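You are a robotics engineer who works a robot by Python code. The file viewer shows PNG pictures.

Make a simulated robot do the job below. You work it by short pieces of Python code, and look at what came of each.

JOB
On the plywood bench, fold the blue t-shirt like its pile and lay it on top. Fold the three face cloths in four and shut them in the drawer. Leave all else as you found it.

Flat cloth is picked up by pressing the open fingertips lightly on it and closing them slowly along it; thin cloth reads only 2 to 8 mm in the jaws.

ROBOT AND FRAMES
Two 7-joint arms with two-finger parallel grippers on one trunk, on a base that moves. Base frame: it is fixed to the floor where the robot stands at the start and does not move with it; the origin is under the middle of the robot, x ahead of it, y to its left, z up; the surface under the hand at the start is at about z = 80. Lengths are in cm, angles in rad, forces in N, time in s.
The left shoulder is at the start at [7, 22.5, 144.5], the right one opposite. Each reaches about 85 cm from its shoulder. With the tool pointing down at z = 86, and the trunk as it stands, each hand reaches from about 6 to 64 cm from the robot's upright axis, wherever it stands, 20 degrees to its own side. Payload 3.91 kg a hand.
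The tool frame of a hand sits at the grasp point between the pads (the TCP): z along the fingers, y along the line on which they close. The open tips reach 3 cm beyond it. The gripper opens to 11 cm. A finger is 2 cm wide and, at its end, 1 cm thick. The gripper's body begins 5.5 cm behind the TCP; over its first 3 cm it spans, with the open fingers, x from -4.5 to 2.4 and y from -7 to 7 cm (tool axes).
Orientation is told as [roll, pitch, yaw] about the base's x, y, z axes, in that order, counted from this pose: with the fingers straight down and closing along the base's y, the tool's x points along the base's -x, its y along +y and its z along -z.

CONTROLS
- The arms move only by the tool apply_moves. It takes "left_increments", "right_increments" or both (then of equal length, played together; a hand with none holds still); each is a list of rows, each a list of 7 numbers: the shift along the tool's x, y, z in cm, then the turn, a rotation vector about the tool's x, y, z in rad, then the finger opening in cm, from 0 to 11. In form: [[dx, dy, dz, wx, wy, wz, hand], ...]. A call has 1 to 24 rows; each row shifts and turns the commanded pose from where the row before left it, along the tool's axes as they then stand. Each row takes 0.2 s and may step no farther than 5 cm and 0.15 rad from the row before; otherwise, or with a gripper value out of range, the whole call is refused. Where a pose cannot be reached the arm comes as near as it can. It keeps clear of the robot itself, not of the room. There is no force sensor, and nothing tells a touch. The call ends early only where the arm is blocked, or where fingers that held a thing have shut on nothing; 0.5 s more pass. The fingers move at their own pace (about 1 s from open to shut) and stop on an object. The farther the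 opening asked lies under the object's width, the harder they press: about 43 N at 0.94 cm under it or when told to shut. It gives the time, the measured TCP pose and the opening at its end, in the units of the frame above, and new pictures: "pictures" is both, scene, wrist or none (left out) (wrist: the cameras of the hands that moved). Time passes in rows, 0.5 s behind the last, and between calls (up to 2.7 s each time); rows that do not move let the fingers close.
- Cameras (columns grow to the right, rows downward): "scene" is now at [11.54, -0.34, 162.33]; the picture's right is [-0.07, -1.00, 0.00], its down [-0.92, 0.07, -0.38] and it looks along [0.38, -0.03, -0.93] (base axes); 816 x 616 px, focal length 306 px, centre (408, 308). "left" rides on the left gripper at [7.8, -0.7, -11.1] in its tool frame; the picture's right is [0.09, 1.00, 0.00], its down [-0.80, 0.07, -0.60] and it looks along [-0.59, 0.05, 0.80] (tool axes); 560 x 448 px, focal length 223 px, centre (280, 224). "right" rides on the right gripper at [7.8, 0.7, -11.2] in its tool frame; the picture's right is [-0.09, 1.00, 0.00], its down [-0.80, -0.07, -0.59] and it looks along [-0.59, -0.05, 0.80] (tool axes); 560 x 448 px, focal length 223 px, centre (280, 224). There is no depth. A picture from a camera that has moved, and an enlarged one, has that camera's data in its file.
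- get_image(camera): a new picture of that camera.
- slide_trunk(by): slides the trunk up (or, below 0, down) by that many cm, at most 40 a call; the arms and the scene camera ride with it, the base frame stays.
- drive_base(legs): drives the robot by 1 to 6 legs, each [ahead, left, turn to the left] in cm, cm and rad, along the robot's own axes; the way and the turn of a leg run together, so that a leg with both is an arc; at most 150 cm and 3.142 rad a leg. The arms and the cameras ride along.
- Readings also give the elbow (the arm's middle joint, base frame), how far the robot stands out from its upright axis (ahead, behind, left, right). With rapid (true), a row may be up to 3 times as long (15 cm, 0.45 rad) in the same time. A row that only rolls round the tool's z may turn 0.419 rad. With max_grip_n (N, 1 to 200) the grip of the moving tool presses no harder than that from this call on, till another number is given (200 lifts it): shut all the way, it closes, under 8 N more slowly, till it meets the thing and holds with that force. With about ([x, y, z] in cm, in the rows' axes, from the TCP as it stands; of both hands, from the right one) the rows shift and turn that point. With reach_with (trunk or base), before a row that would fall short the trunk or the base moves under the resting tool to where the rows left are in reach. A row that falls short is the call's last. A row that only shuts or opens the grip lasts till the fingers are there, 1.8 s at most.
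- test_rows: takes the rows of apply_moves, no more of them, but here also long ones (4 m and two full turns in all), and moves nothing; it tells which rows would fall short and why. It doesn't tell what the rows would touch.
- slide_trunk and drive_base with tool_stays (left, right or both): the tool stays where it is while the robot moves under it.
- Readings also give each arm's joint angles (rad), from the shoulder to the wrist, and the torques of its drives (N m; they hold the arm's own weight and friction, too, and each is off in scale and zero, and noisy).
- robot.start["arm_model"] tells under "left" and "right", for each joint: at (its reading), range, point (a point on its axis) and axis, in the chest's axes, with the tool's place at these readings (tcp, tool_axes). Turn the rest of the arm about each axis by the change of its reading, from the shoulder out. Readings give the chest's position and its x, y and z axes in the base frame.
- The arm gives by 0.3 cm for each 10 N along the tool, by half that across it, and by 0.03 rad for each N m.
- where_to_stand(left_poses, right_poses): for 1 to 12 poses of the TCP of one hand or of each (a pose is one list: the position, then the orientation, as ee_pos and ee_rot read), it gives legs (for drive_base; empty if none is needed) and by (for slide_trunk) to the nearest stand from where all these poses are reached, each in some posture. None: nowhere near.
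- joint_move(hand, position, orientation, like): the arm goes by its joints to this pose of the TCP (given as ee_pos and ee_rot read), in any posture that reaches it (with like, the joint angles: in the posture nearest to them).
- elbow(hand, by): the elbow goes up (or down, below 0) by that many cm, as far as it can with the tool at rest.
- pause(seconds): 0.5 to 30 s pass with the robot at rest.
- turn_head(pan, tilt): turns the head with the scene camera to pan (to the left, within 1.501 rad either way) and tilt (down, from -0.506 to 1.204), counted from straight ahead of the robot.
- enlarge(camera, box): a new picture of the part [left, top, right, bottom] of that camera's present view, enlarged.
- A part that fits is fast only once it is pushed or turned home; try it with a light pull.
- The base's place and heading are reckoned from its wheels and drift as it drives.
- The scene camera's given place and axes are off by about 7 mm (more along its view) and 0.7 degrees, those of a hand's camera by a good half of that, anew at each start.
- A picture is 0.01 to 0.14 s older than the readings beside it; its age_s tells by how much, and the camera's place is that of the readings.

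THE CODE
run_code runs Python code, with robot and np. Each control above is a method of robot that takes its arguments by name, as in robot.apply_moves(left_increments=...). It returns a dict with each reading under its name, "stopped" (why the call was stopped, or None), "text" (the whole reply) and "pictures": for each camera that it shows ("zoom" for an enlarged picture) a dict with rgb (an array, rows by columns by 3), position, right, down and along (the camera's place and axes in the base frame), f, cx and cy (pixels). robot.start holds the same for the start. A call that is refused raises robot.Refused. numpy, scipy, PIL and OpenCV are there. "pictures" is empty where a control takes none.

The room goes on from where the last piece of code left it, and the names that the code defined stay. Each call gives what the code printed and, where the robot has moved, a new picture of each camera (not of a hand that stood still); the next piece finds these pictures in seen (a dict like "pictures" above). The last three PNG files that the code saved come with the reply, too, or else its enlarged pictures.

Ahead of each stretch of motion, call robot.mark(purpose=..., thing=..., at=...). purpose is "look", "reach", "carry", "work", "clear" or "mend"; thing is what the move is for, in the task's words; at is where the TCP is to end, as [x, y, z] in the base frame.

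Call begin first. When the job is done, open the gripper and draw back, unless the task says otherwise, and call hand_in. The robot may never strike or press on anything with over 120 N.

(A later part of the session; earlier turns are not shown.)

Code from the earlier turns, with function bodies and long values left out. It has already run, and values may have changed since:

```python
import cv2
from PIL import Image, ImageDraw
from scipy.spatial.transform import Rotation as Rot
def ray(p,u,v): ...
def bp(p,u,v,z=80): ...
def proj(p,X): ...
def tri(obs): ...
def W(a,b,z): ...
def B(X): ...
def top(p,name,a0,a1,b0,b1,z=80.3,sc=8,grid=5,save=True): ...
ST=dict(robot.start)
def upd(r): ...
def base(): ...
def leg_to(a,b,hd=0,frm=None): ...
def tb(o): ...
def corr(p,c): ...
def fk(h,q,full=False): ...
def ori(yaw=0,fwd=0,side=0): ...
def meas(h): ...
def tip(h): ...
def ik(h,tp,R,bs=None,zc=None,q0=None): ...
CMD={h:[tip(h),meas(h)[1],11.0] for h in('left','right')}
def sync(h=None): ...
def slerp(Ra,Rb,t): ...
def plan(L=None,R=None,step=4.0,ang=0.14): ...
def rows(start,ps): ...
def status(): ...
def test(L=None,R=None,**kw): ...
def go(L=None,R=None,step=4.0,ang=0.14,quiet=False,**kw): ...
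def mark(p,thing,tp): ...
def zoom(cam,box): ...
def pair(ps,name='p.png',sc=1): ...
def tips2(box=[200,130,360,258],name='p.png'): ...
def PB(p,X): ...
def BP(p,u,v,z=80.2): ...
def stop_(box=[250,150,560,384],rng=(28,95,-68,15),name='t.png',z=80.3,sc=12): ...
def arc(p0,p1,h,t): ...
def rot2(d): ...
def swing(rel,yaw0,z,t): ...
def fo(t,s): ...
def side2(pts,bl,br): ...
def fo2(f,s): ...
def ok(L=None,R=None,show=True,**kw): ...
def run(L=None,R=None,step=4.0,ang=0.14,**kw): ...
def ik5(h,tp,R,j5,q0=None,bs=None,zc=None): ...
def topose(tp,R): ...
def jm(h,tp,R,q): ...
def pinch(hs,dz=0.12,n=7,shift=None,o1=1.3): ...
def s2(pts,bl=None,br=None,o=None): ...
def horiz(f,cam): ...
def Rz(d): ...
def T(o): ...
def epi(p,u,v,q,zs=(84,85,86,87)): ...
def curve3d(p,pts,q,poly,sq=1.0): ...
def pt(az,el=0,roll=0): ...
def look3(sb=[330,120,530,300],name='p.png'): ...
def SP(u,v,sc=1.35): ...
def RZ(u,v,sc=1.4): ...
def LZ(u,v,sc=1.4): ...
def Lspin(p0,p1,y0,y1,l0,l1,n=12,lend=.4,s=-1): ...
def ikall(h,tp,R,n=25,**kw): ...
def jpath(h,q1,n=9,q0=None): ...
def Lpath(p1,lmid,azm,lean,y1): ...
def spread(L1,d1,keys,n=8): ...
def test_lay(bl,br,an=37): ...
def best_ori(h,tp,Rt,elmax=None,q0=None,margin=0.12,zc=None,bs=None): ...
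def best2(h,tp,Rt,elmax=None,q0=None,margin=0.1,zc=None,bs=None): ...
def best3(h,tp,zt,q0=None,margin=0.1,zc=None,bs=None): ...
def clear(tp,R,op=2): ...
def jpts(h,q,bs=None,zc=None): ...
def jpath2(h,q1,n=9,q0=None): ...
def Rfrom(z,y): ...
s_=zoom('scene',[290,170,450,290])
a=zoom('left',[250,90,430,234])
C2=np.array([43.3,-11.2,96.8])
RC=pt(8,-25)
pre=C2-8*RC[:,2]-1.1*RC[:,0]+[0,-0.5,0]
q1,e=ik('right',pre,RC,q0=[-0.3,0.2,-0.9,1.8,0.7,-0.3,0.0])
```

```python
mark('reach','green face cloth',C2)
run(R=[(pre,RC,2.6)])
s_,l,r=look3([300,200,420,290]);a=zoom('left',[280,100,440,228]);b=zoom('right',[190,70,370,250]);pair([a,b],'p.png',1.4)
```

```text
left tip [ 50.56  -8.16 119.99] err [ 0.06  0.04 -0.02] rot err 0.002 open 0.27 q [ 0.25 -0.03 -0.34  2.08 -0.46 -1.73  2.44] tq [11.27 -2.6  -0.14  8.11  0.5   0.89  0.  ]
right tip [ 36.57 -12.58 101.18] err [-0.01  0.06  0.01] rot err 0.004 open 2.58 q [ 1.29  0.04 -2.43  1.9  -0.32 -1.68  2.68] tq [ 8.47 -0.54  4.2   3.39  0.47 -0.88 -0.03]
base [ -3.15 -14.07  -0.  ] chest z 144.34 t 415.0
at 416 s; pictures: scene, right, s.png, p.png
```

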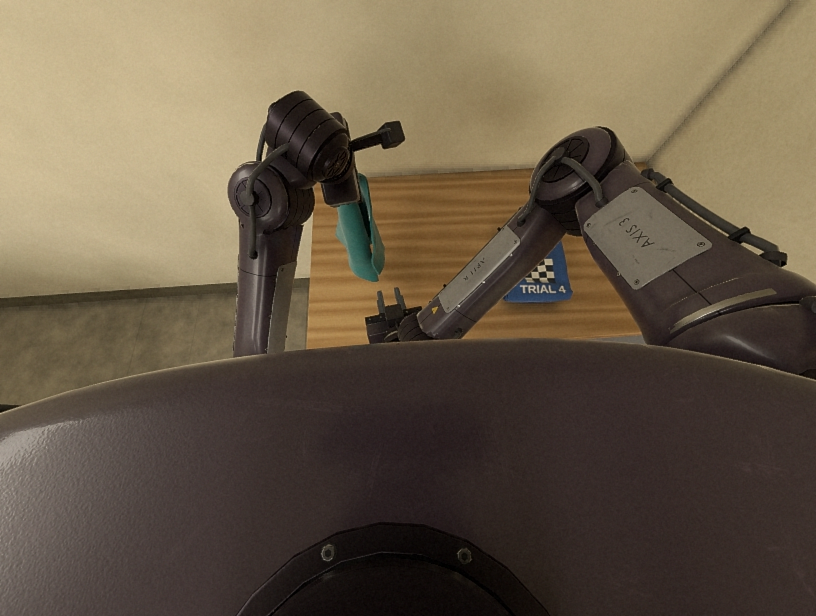

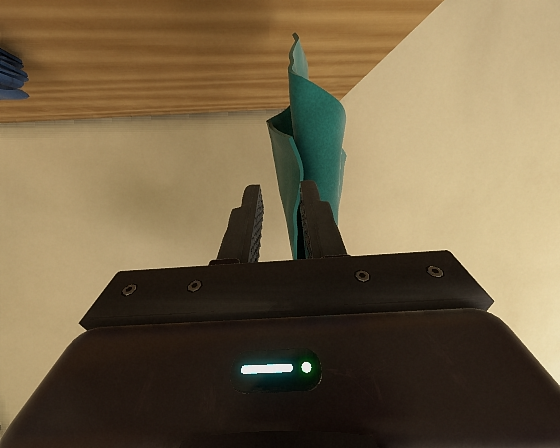

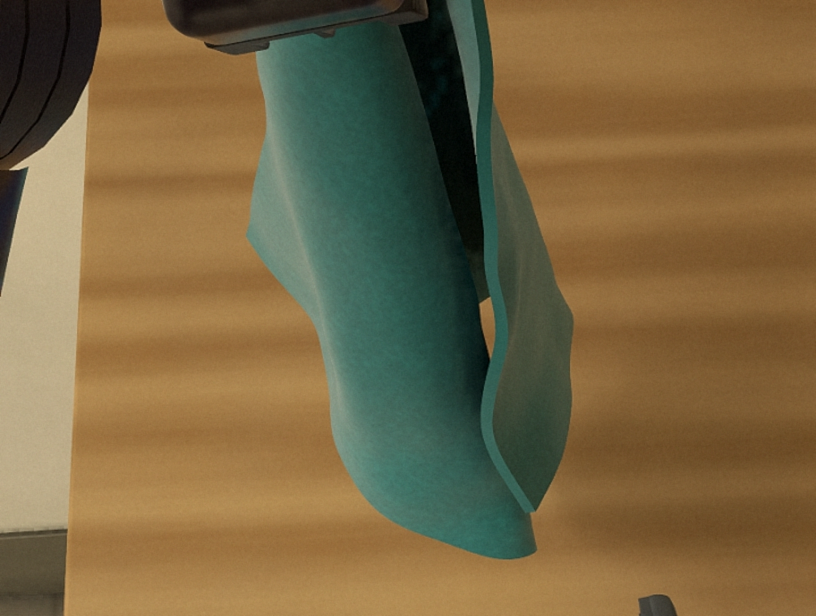

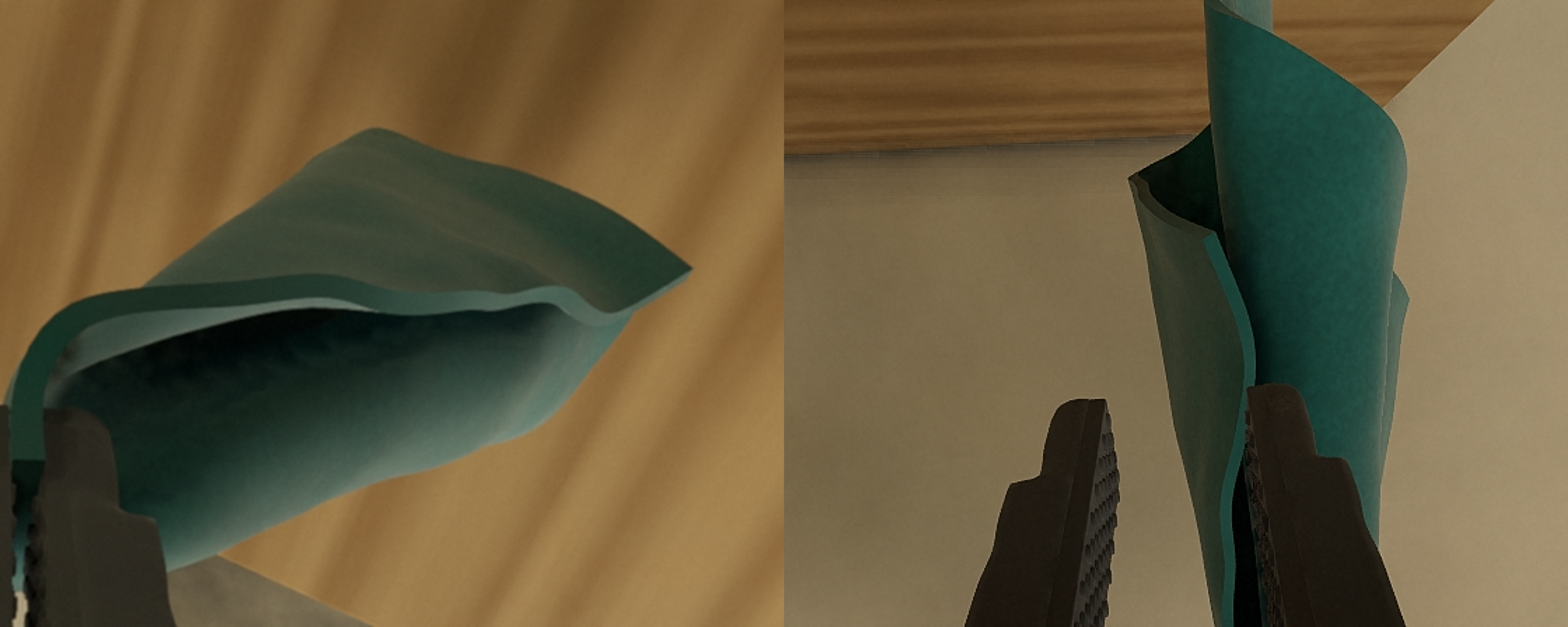

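```python
tb([(s_,534,510),(b,*RZ(1210,235))]);tb([(s_,534,510),(a,*LZ(692,268)),(b,*RZ(1210,235))])
up=[RZ(*p) for p in [(1210,235),(1232,285),(1247,335),(1247,390),(1236,470),(1226,550),(1226,620)]]
print('upper');curve3d(s_,[(515,485),(497,455),(487,420),(493,370),(500,320)],b,up)
lo=[RZ(*p) for p in [(1210,235),(1175,220),(1148,200),(1131,178)]]
print('lower');curve3d(s_,[(548,487),(562,450),(571,400),(573,320)],b,lo)
print('bulge');tb([(s_,536,550),(b,*RZ(1206,5))])
curve3d(s_,[(500,558),(450,548),(390,520),(345,470)],b,[RZ(*p) for p in [(1206,5),(1240,15),(1300,52),(1360,92),(1395,122),(1406,165)]])
```

```text
[ 43.74 -10.22  95.95] [0.15 0.15]
[ 43.72 -10.37  95.94] [0.3  0.28 0.02]
upper
(515, 485) [43.34 -9.63 98.53] 0.00 [328. 232.]
(497, 455) [44.47 -9.2  98.76] 0.13 [331. 239.]
(487, 420) [45.93 -8.89 98.69] 0.14 [331. 239.]
(493, 370) [49.18 -8.86 96.68] 0.00 [319. 202.]
(500, 320) [ 46.39  -9.79 104.08] 0.00 [320. 357.]
lower
(548, 487) [ 44.81 -10.59  95.59] 0.00 [295. 164.]
(562, 450) [ 46.76 -11.13  94.8 ] 0.00 [276. 155.]
(571, 400) [ 49.51 -11.5   93.72] 0.00 [262. 144.]
(573, 320) [ 54.27 -11.67  91.9 ] 0.00 [250. 130.]
bulge
[45.59 -9.69 89.24] [0.06 0.06]
(500, 558) [44.81 -8.3  90.25] 0.00 [342.  21.]
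(450, 548) [44.8  -6.51 91.37] 0.01 [386.  49.]
(390, 520) [45.61 -4.41 92.41] 0.00 [429.  81.]
(345, 470) [47.29 -2.99 93.51] 0.08 [444. 118.]
at 416 s; pictures: none, as the robot has not moved
```

```python
C2=np.array([43.73,-10.3,95.95])
RC=Rfrom((0.93,-0.02,-0.36),(0.0,0.98,-0.17));print(RC)
g=np.array([45.65,-10.35,96.35])
mark('reach','green face cloth',g)
run(R=[(g-4.5*RC[:,2],RC,2.2,2),(g,RC,2.2,3)])
s_=zoom('scene',[330,230,420,298]);b=zoom('right',[220,120,340,240]);pair([cv2.resize(s_['rgb'],(594,448)),b],'p.png',1.35)
```

```text
[[-0.36 -0.04  0.93]
 [-0.16  0.99 -0.02]
 [-0.92 -0.16 -0.36]]
left tip [ 50.58  -8.08 119.98] err [ 0.08  0.11 -0.03] rot err 0.002 open 0.27 q [ 0.25 -0.03 -0.34  2.08 -0.46 -1.73  2.44] tq [11.17 -2.93  0.28  7.98  0.45  0.93 -0.05]
right tip [ 45.66 -10.4   96.33] err [ 0.01 -0.05 -0.02] rot err 0.002 open 2.18 q [ 1.15 -0.05 -2.36  1.44 -0.32 -1.53  2.52] tq [ 9.55 -1.69  4.34  2.05  0.68 -1.09 -0.04]
base [ -3.15 -14.07  -0.  ] chest z 144.34 t 418.2
at 418 s; pictures: scene, right, p.png
```

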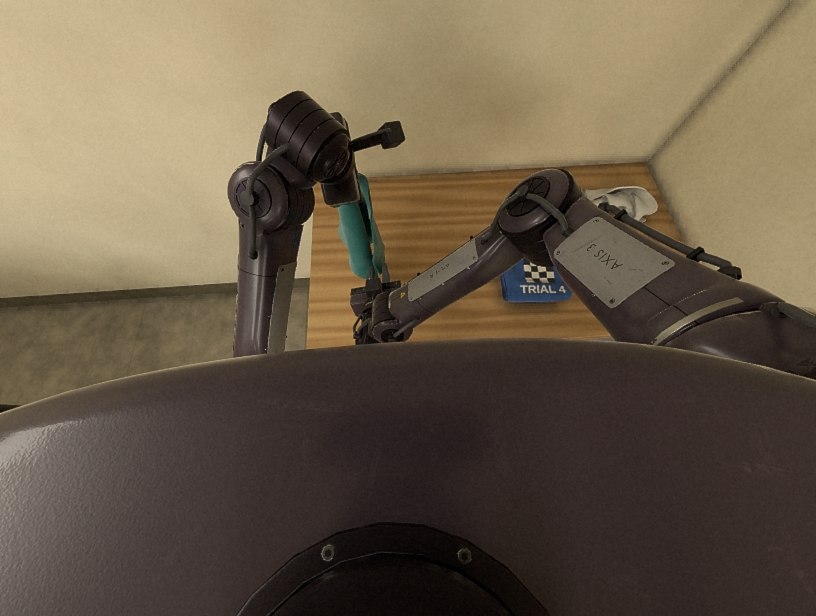

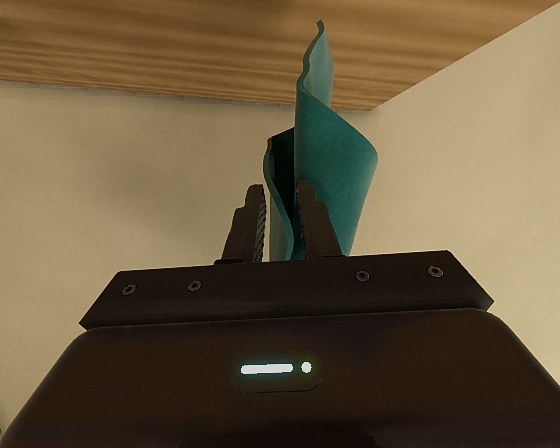

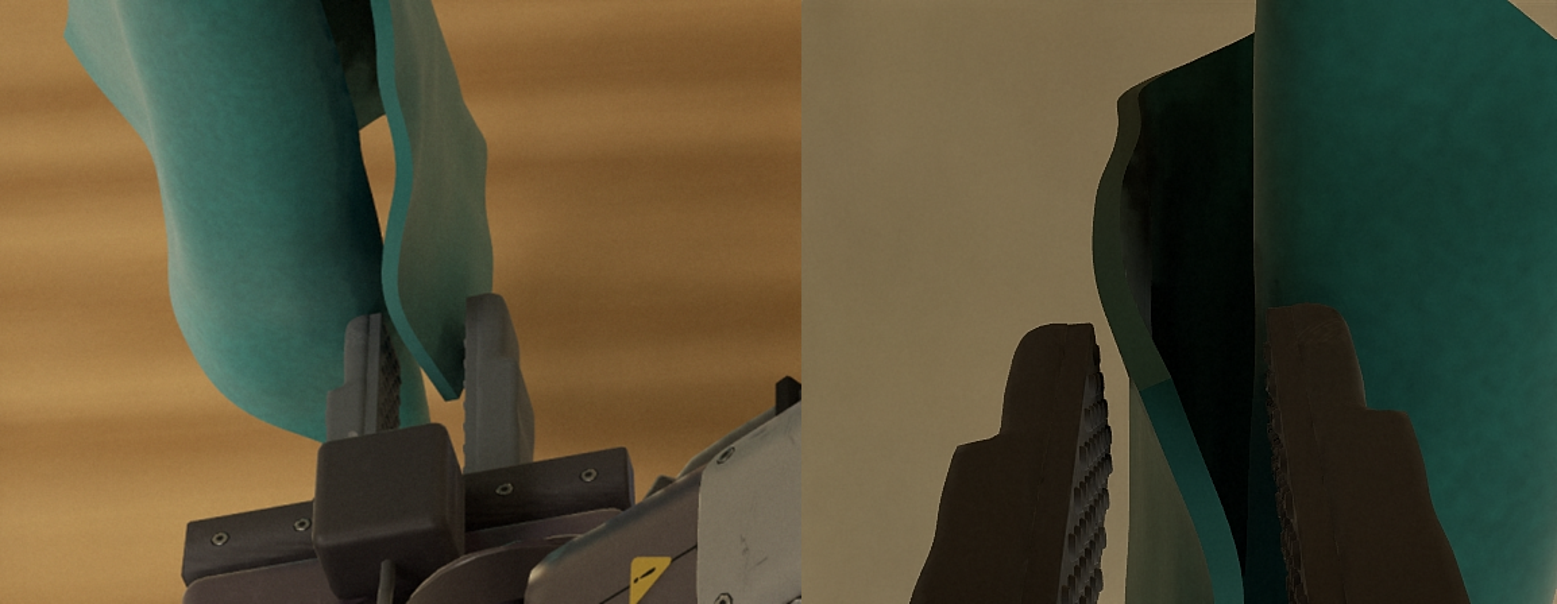

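```python
go(R=[(None,None,0,1)])
def spread2(L1,d1,RL1,RR1,n=8,mid=None):
    L0=CMD['left'][0].copy();R0=CMD['right'][0].copy();RL0=CMD['left'][1].copy();RR0=CMD['right'][1].copy()
    wl=[];wr=[];v0=R0-L0;d0=np.linalg.norm(v0);u0=v0/d0;u1=np.array([0,-1.,0]);om=np.arccos(u0@u1)
    for t in np.linspace(0,1,n+1)[1:]:
        u=(np.sin((1-t)*om)*u0+np.sin(t*om)*u1)/np.sin(om)
        pl=L0+(np.array(L1)-L0)*np.array([t**1.5,t,t**1.5]);pr=pl+u*(d0+(d1-d0)*t-1.0*np.sin(np.pi*t))
        Rl=slerp(RL0,RL1,t) if mid is None else (slerp(RL0,mid,2*t) if t<.5 else slerp(mid,RL1,2*t-1))
        wl.append((pl,Rl,0));wr.append((pr,slerp(RR0,RR1,t),0))
    return wl,wr
wl,wr=spread2((37,-2.5,110.5),24.3,ori(70,0,-80),ori(90,10))
print(ok(wl,wr))
q=None
for w in wl: q,e=ik('left',w[0],w[1],q0=q);print(q,round(e,2))
b=zoom('right',[220,120,340,240]);Image.fromarray(b['rgb']).save('p.png')
```

```text
left tip [ 50.56  -8.09 119.99] err [ 0.07  0.11 -0.02] rot err 0.002 open 0.27 q [ 0.25 -0.03 -0.34  2.08 -0.46 -1.73  2.44] tq [10.92 -2.63  0.41  8.01  0.46  0.93 -0.07]
right tip [ 45.56 -10.41  96.27] err [-0.09 -0.06 -0.08] rot err 0.004 open 0.27 q [ 1.15 -0.05 -2.36  1.44 -0.32 -1.53  2.52] tq [ 9.55 -1.72  4.47  1.93  0.63 -1.04 -0.04]
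base [ -3.15 -14.07  -0.  ] chest z 144.34 t 419.7
16 rows: left hand would fall short: row 7, 8, 9, 10, 11, 12, 13, 14, 15, 16 (row 7: the arm would meet the robot's body; short by 0.4 cm and 0.035 rad; another posture of the arm reaches the last pose; with reach_with the robot looks for a place from which the rows are in reach)
False
[ 0.13 -0.29 -0.09  2.1  -0.5  -1.68  2.13] 0.0
[ 0.09 -0.35 -0.13  2.13  0.37 -1.69  1.28] 0.01
[ 0.15 -0.35 -0.09  2.08  0.96 -1.85  0.69] 0.0
[ 0.15 -0.35 -0.02  2.05  1.18 -1.96  0.42] 1.95
[ 0.08 -0.35 -0.05  2.06  1.3  -1.96  0.3 ] 6.73
[ 0.   -0.35 -0.09  2.09  1.36 -1.96  0.24] 11.56
[-0.09 -0.35 -0.14  2.13  1.4  -1.96  0.19] 16.37
[-0.19 -0.35 -0.19  2.18  1.42 -1.96  0.16] 21.12
at 420 s; pictures: scene, right, p.png
```

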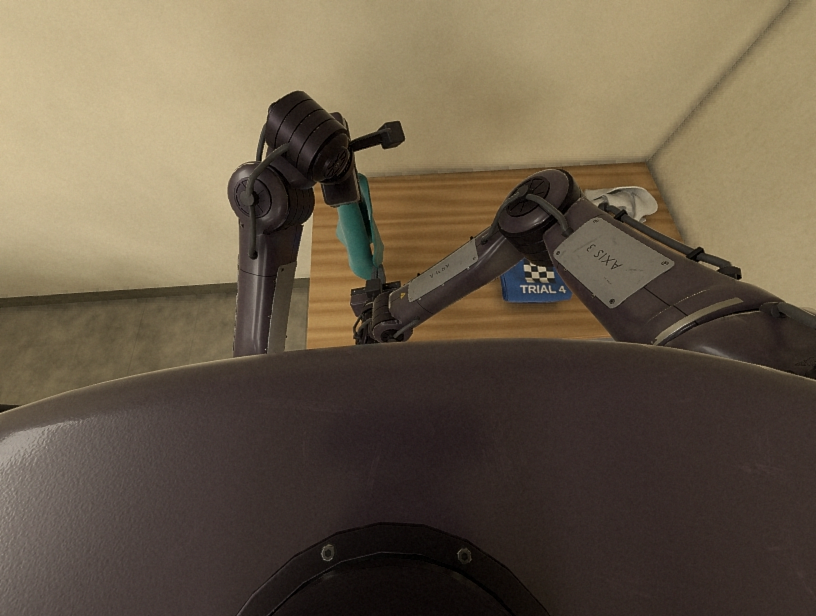

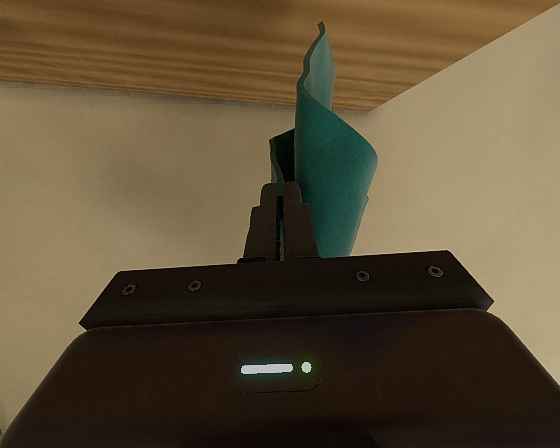

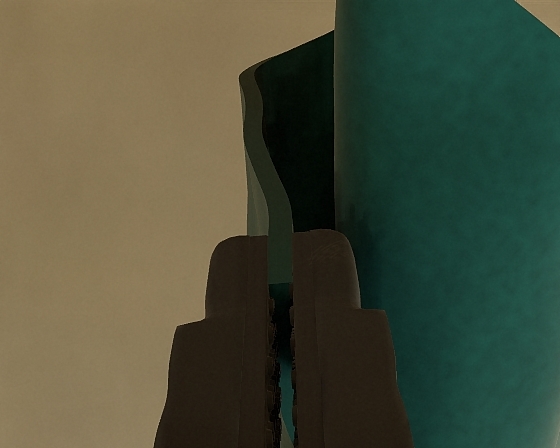

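```python
def ori_path(h,q1,ts,q0=None):
    q0=np.array(ST[h+'_joint angles']) if q0 is None else q0;Rc=Rot.from_euler('z',base()[2]).as_matrix()
    return [Rc@fk(h,q0+(q1-q0)*t)[1] for t in ts]
RL1=ori(70,0,-80)
qL,e=ik('left',(37,-2.5,110.5),RL1,q0=[0.01,0.74,-0.18,1.66,-1.3,0.59,2.85]);print(qL,e)
Rs=ori_path('left',qL,np.linspace(0,1,9)[1:]);Rs[-1]=RL1
wl,wr=spread2((37,-2.5,110.5),24.3,RL1,ori(90,10))
wl=[(w[0],R_,0) for w,R_ in zip(wl,Rs)]
q=None
for w in wl: q,e=ik('left',w[0],w[1],q0=q);print(w[0],w[1][:,2],q,round(e,2))
print(ok(wl,wr))
```

```text
[ 0.11  0.74 -0.24  1.57 -1.35  0.57  2.89] 0.00033686002522697375
[ 49.9   -7.48 119.59] [ 0.66 -0.18 -0.73] [ 0.12  0.   -0.26  2.15 -0.53 -1.51  2.35] 0.0
[ 48.81  -6.77 118.82] [ 0.68 -0.31 -0.67] [-0.04 -0.23 -0.02  2.21 -0.76 -1.36  2.13] 0.0
[ 47.4   -6.06 117.83] [ 0.63 -0.47 -0.62] [ 0.08  0.05  0.09  2.16 -1.42 -0.97  2.84] 0.01
[ 45.72  -5.35 116.65] [ 0.53 -0.62 -0.57] [ 0.06  0.25  0.12  2.11 -1.42 -0.62  2.88] 0.0
[ 43.83  -4.64 115.31] [ 0.39 -0.76 -0.52] [ 0.05  0.4   0.11  2.01 -1.42 -0.3   2.89] 0.0
[ 41.73  -3.92 113.83] [ 0.24 -0.86 -0.44] [ 0.06  0.52  0.06  1.87 -1.42 -0.01  2.88] 0.0
[ 39.45  -3.21 112.23] [ 0.1  -0.94 -0.33] [ 0.07  0.62 -0.04  1.72 -1.42  0.26  2.88] 0.0
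[ 37.   -2.5 110.5] [ 0.   -0.98 -0.17] [ 0.1   0.7  -0.19  1.55 -1.42  0.53  2.87] 0.0
16 rows: left hand would fall short: row 4 (row 4: the arm would meet the robot's body; short by 0.3 cm and 0.035 rad; another posture of the arm reaches the last pose; with reach_with the robot looks for a place from which the rows are in reach)
False
at 420 s; pictures: scene
```

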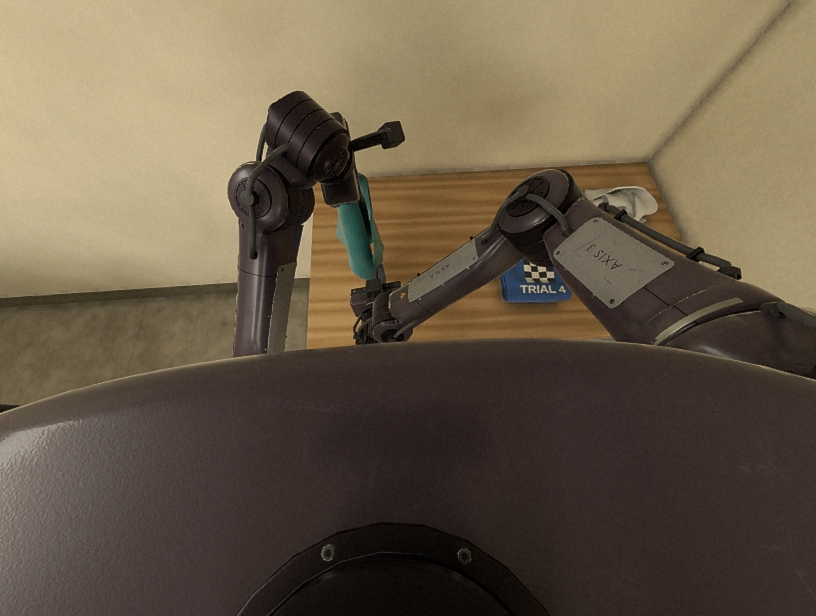

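```python
q0=np.array(ST['left_joint angles']);Rc=Rot.from_euler('z',base()[2]).as_matrix();found=None
for e6,e5,e7 in [(0.7,1,1),(0.6,1.3,1),(0.7,1.5,2),(0.5,1.5,2),(0.8,2,2)]:
    Rs=[Rc@fk('left',q0+(qL-q0)*np.array([t,t,t,t,t**e5,t**e6,t**e7]))[1] for t in np.linspace(0,1,9)[1:]];Rs[-1]=RL1
    wl=[(w[0],R_,0) for w,R_ in zip(wl,Rs)]
    good=ok(wl,wr);print(e6,e5,e7,good)
    if good: found=wl;break
```

```text
0.7 1 1 True
at 420 s; pictures: scene
```

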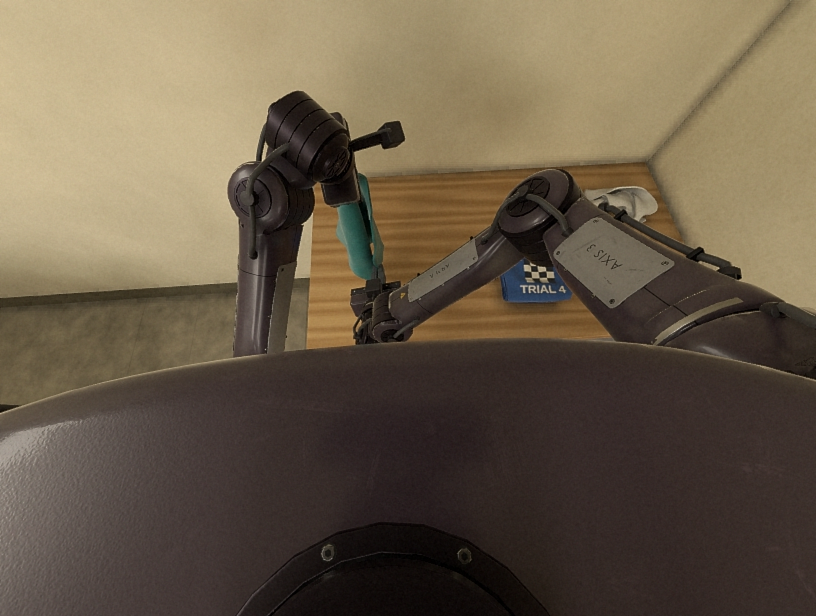

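```python
mark('work','green face cloth',wr[-1][0])
go(found,wr)
s_,l,r=look3([290,200,500,360]);pair([l,r],'p.png',1.4)
```

```text
left tip [ 36.96  -2.55 110.51] err [-0.04 -0.05  0.01] rot err 0.003 open 0.27 q [ 0.08  0.77 -0.25  1.62 -1.31  0.58  2.92] tq [ 8.81  4.36  6.39  6.53  0.21  1.57 -0.05]
right tip [ 36.94 -26.76 110.44] err [-0.06  0.04 -0.06] rot err 0.002 open 0.27 q [ 1.88  0.63 -2.09  2.19 -1.15 -0.16  1.49] tq [ 9.59 -0.52  5.54 -0.16  0.1   0.02 -0.12]
base [ -3.15 -14.07  -0.  ] chest z 144.38 t 425.3
at 426 s; pictures: scene, right, left, s.png, p.png
```

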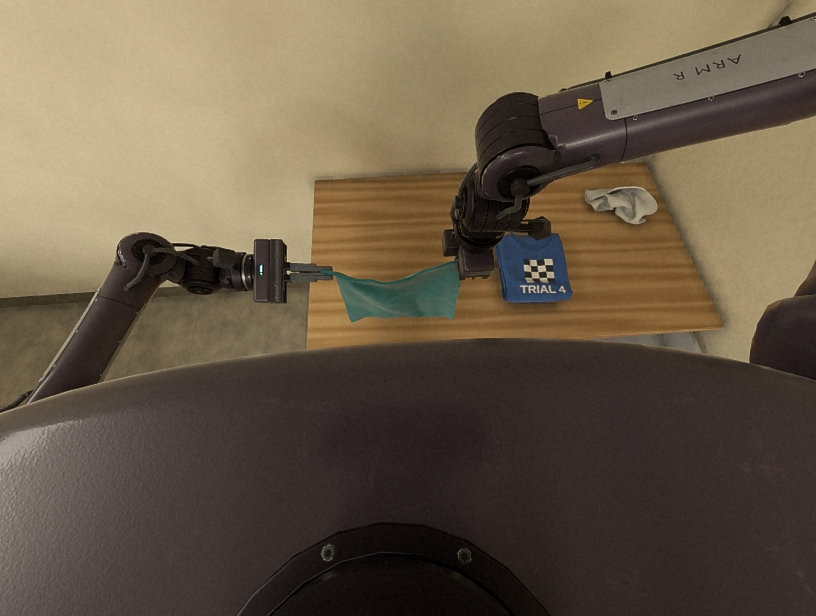

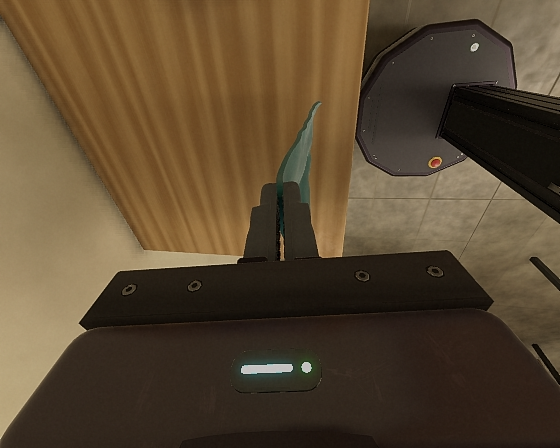

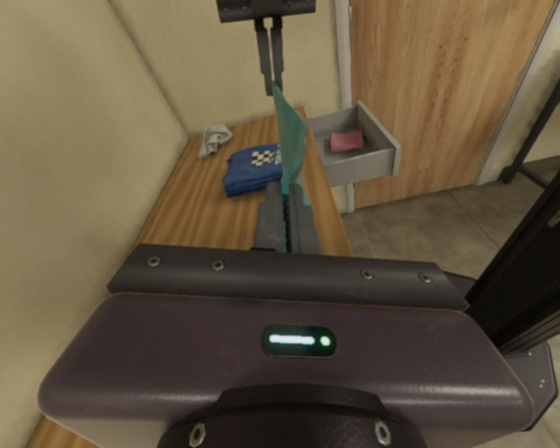

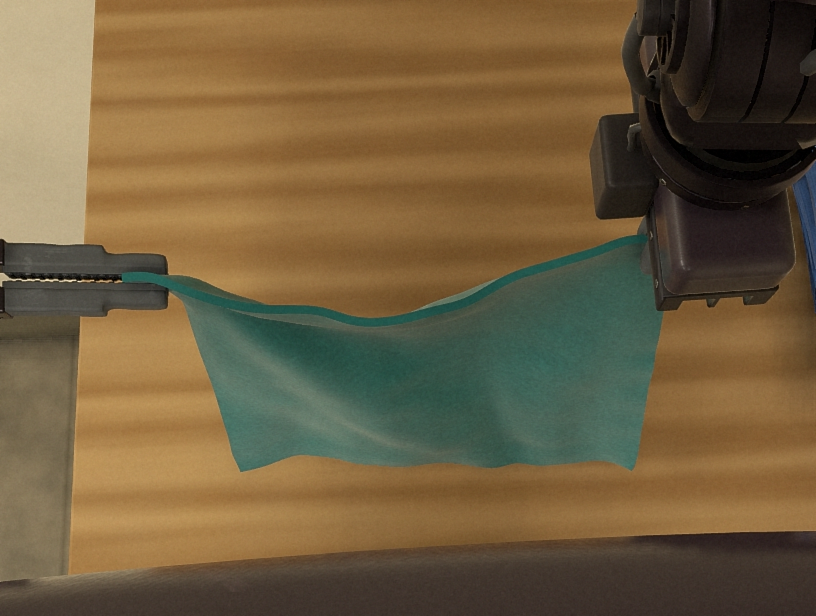

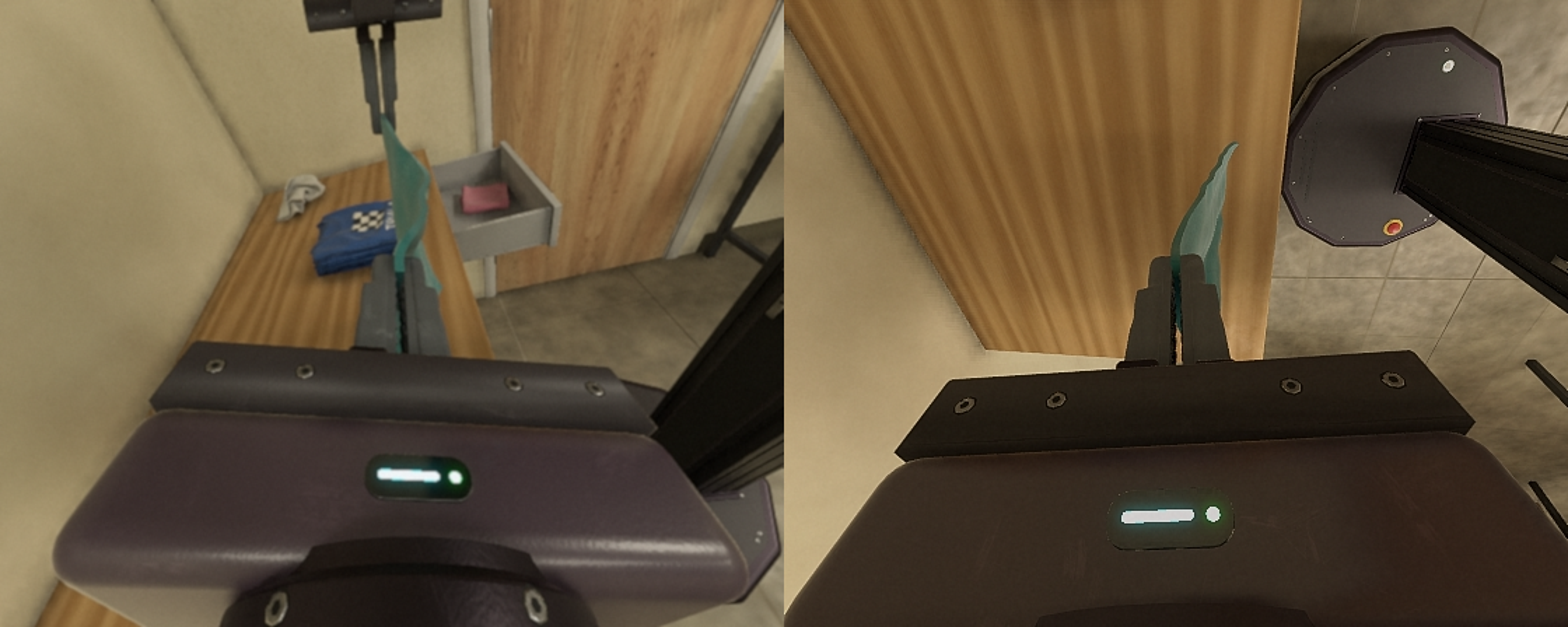

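```python
tb([(s_,634,469),(r,320,101)])
pts=[(168,278),(200,292),(250,306),(300,309),(370,322),(430,312),(480,291),(520,272),(580,255),(640,238)]
for z in (110.9,109.5):
    P_=np.array([BP(s_,*p,z) for p in pts]);print(P_[[0,4,-1]],np.linalg.norm(np.diff(P_,axis=0),axis=1).sum(),np.linalg.norm(P_[0]-P_[-1]))
print(BP(s_,241,471,83),BP(s_,634,469,83),BP(s_,123,277,111.7))
```

```text
[ 34.8  -28.84  83.24] [0.27 0.27]
[[ 36.81  -2.32 110.9 ]
 [ 33.67 -12.11 110.9 ]
 [ 37.34 -25.77 110.9 ]] 24.584864923873962 23.45662490726624
[[ 37.6   -1.99 109.5 ]
 [ 34.37 -12.05 109.5 ]
 [ 38.14 -26.08 109.5 ]] 25.25725221213047 24.098155233419504
[36.61 -1.19 83.  ] [ 34.68 -29.07  83.  ] [ 36.58  -0.34 111.7 ]
at 426 s; pictures: none, as the robot has not moved
```

```python
bl,br=-2.2,-27.1
L_=[((43,bl,106.5),ori(70,5,-75),0),((52.5,bl,95),ori(68,12,-64),0)]
R_=[((43,br,106.5),ori(90,12),0),((52.5,br,95),ori(90,15),0)]
mark('work','green face cloth',(52.5,br,95))
run(L_,R_,step=2.5)
s_=stop_([280,190,500,356],(28,62,-40,14),'t.png',z=80.4,sc=16)
l=robot.get_image(camera='left')['pictures']['left'];r=robot.get_image(camera='right')['pictures']['right'];pair([l,r],'p.png',1.4)
```

```text
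left tip [52.52 -2.16 94.91] err [ 0.02  0.04 -0.09] rot err 0.005 open 0.27 q [ 0.71  0.46 -0.83  0.62 -1.14  0.55  2.45] tq [16.13  2.28  4.57  5.24 -0.36  1.56 -0.14]
right tip [ 52.41 -27.1   95.  ] err [-0.09 -0.   -0.  ] rot err 0.009 open 0.27 q [ 1.48  0.4  -2.16  1.41 -0.81 -0.21  1.02] tq [13.04  0.36  5.3  -0.26  0.32 -0.2  -0.16]
base [ -3.15 -14.07  -0.  ] chest z 144.36 t 428.2
at 429 s; pictures: scene, right, left, t.png, p.png
```

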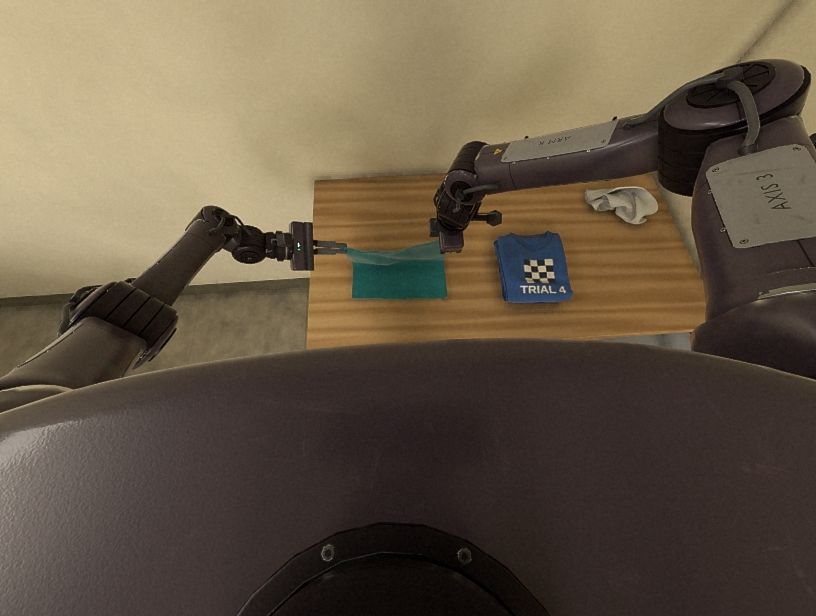

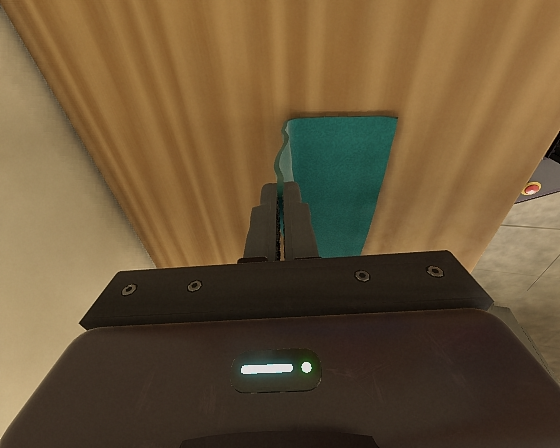

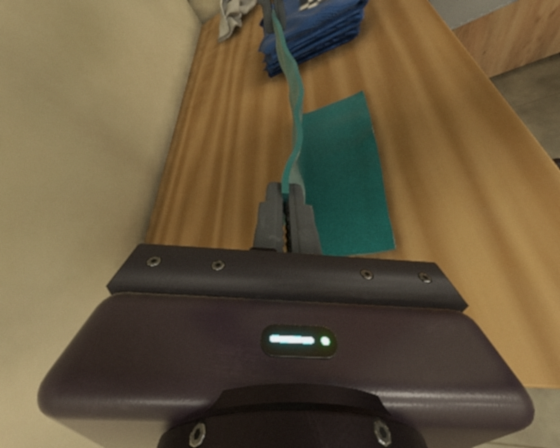

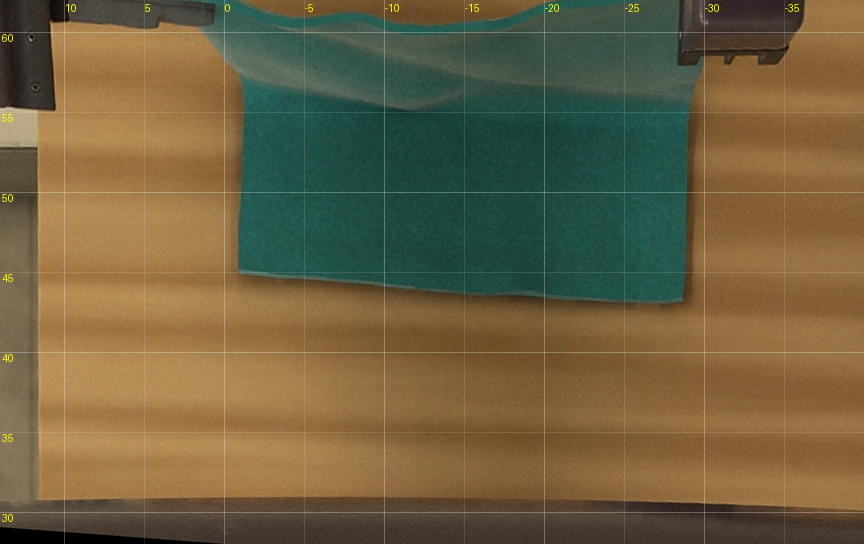

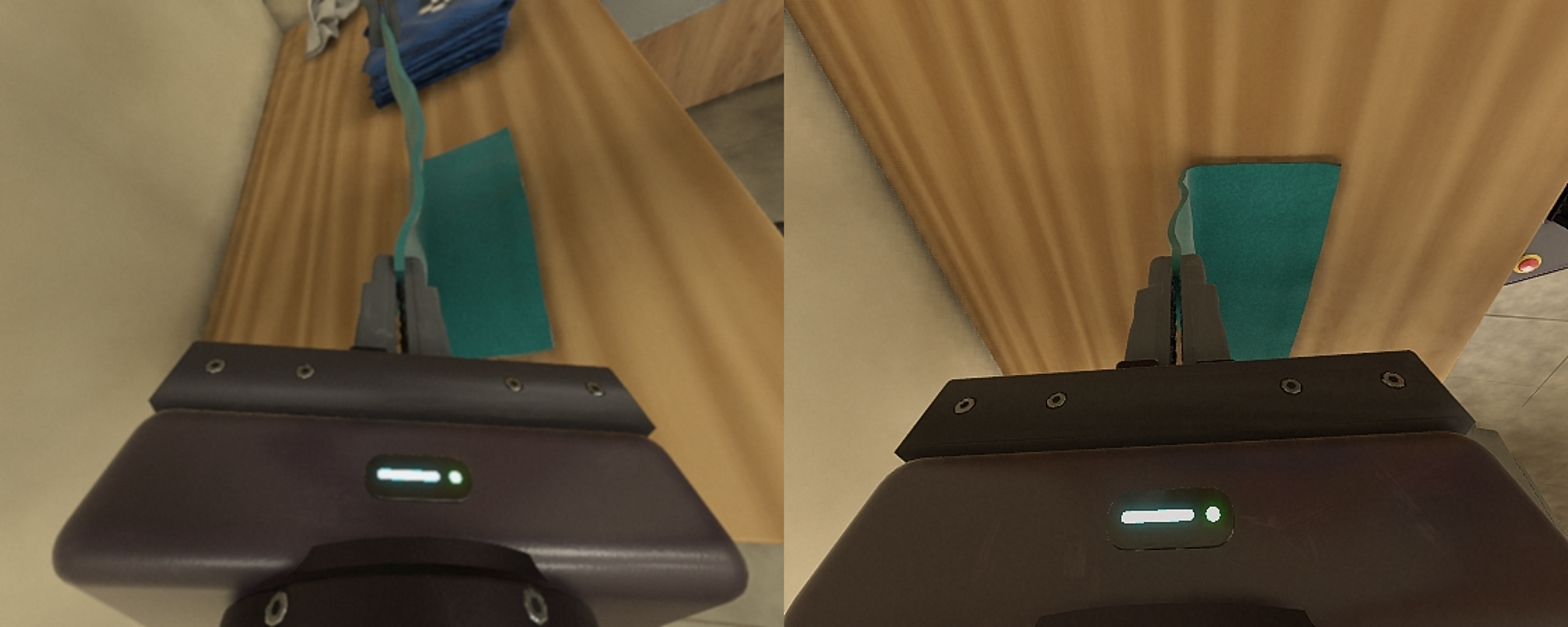

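```python
RLr=ori(-4,0,-45);RRr=ori(86,45);RLa=CMD['left'][1].copy()
print(clear((46.6,-2.7,82.3),RLr,2.2),clear((44.8,-27.8,82.3),RRr,2.2))
L_=[((52.6,-2.4,92),slerp(RLa,RLr,.3),0),((49.7,-2.6,88.6),slerp(RLa,RLr,.6),0),((47.3,-2.7,85),slerp(RLa,RLr,.87),0),((46.6,-2.7,82.3),RLr,0)]
R_=[((51.8,-27.4,92),ori(88,25),0),((48.3,-27.7,88.6),ori(87,35),0),((45.6,-27.8,85),ori(86,43),0),((44.8,-27.8,82.3),RRr,0)]
mark('work','green face cloth',R_[-1][0])
run(L_,R_,step=2.5)
s_=stop_([280,190,500,356],(30,64,-40,14),'t.png',z=80.8,sc=16)
l=robot.get_image(camera='left')['pictures']['left'];r=robot.get_image(camera='right')['pictures']['right'];pair([l,r],'p.png',1.4)
```

```text
(np.float64(83.25), np.float64(80.77)) (np.float64(83.25), np.float64(80.77))
left tip [46.6  -2.77 82.3 ] err [ 0.   -0.07 -0.  ] rot err 0.003 open 0.27 q [ 0.8   0.39 -1.52  0.59 -0.73  0.61  1.65] tq [16.25  1.58  3.5   1.67  0.07  0.97 -0.23]
right tip [ 44.74 -27.82  82.32] err [-0.06 -0.02  0.02] rot err 0.009 open 0.27 q [ 0.89  0.49 -2.23  1.39  0.34 -0.89  0.38] tq [ 8.75  1.56  3.24  2.27  1.2  -0.56 -0.08]
base [ -3.15 -14.07  -0.  ] chest z 144.38 t 432.1
at 432 s; pictures: scene, right, left, t.png, p.png
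```

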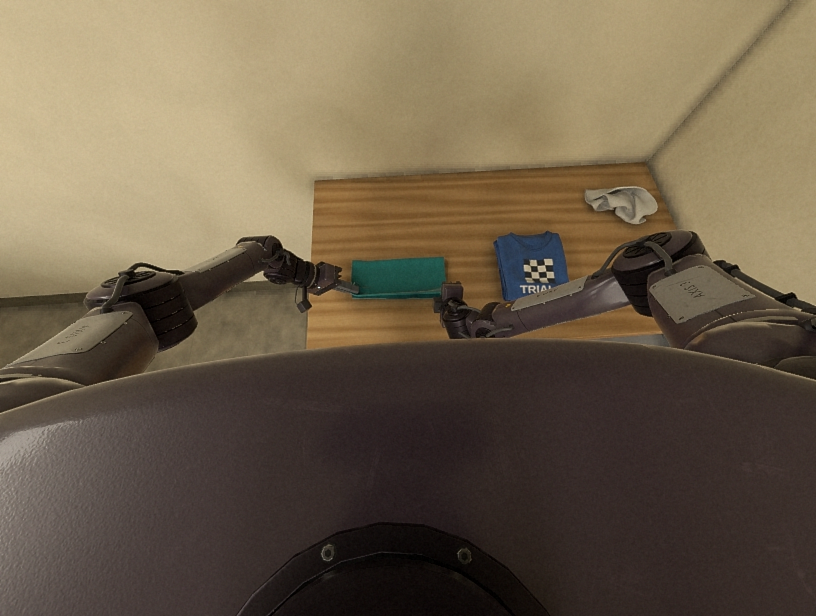

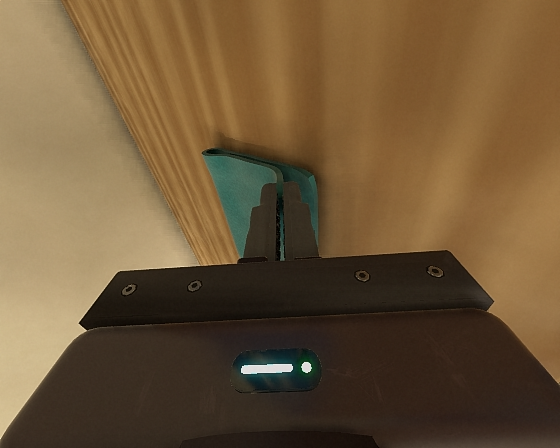

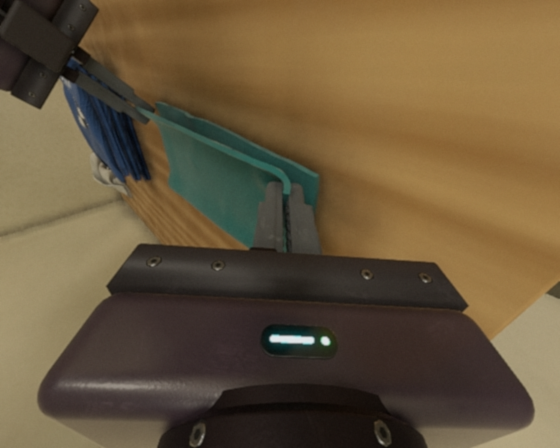

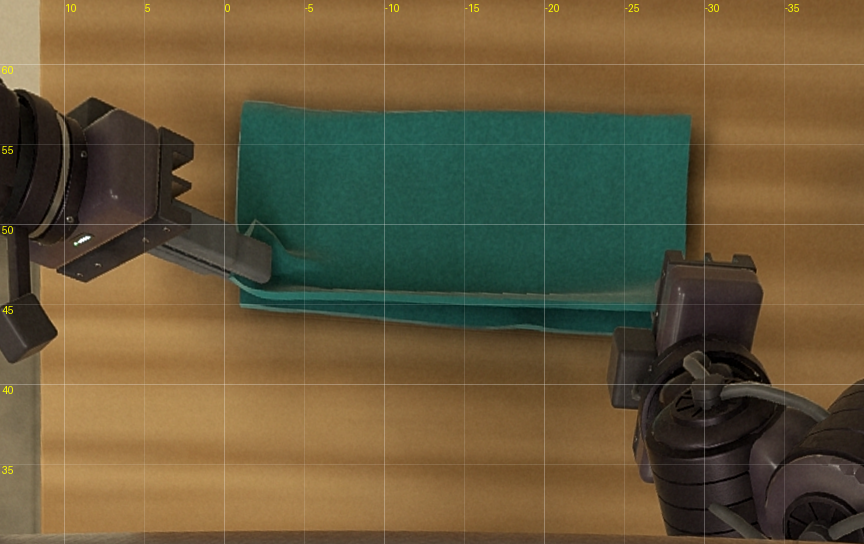

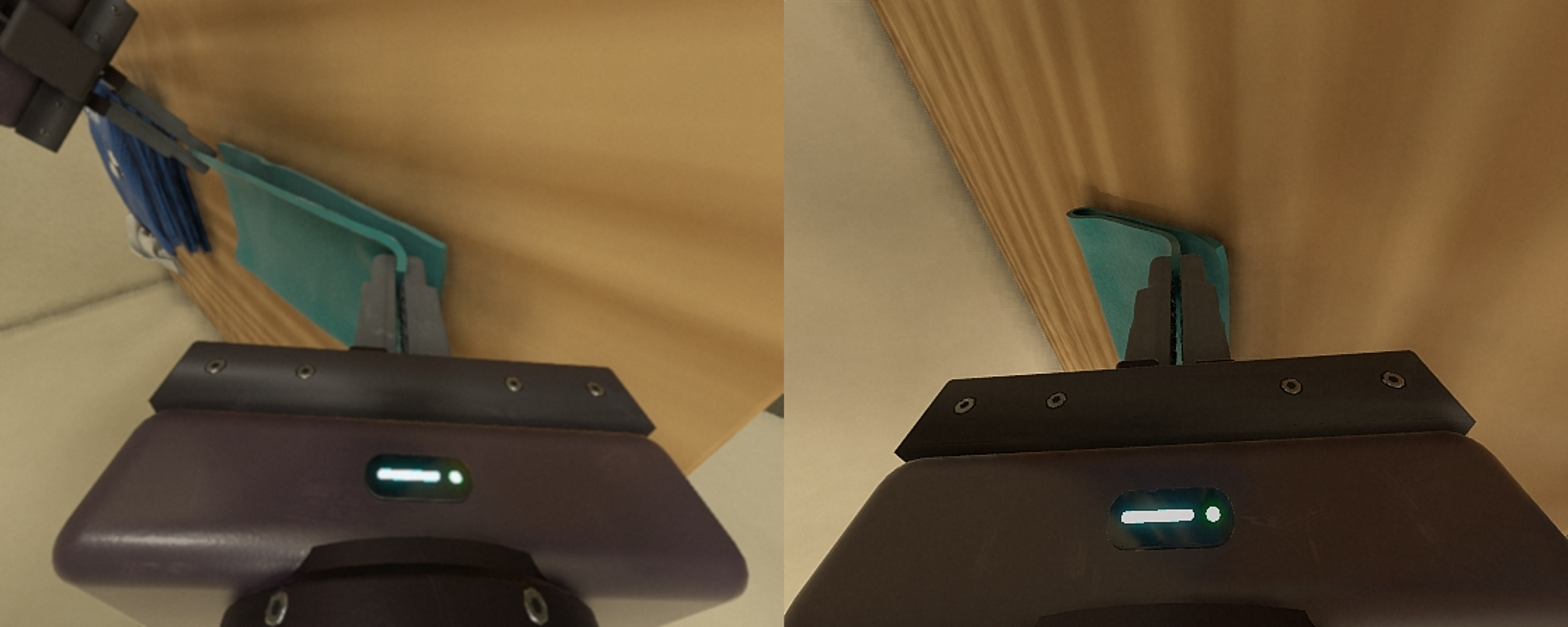

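```python
mark('clear','green face cloth',(47.5,-15,91))
pL=CMD['left'][0].copy();pR=CMD['right'][0].copy()
L1=[(pL+[0.5,0,0],None,1.0,2),(None,None,2.2,2),(pL+[0.5,3,0.8],None,2.2,2),(pL+[0,6,5.5],ori(-4,5,-40),2.6),((42,10,99),ori(0,35,-20),2.6)]
R1=[(pR,None,1.0,2),(None,None,2.2,2),(pR+[-3,0,0.8],None,2.2,2),(pR+[-5,0,5.5],ori(80,38),2.6),((47.5,-15,91),ori(-3,5),4.8)]
run(L1,R1)
s_=stop_([280,190,500,356],(30,64,-40,14),'t.png',z=80.8,sc=16)
r=robot.get_image(camera='right')['pictures']['right'];top(r,'t2.png',36,64,-36,6,z=80.8,sc=18);
```

```text
left tip [41.99  9.93 98.93] err [-0.01 -0.07 -0.07] rot err 0.004 open 2.55 q [ 0.46  1.35 -1.26  2.02 -0.14 -0.34  1.7 ] tq [ 7.9   5.51  6.43  4.91  1.48  0.63 -0.08]
right tip [ 47.42 -15.09  90.93] err [-0.08 -0.09 -0.07] rot err 0.006 open 4.86 q [ 0.32 -0.06 -0.48  1.22 -0.47 -1.45  1.  ] tq [ 8.7  -3.12  0.77  8.19  0.17  0.07 -0.13]
base [ -3.15 -14.07  -0.  ] chest z 144.34 t 437.9
at 438 s; pictures: scene, right, left, t.png, t2.png
```

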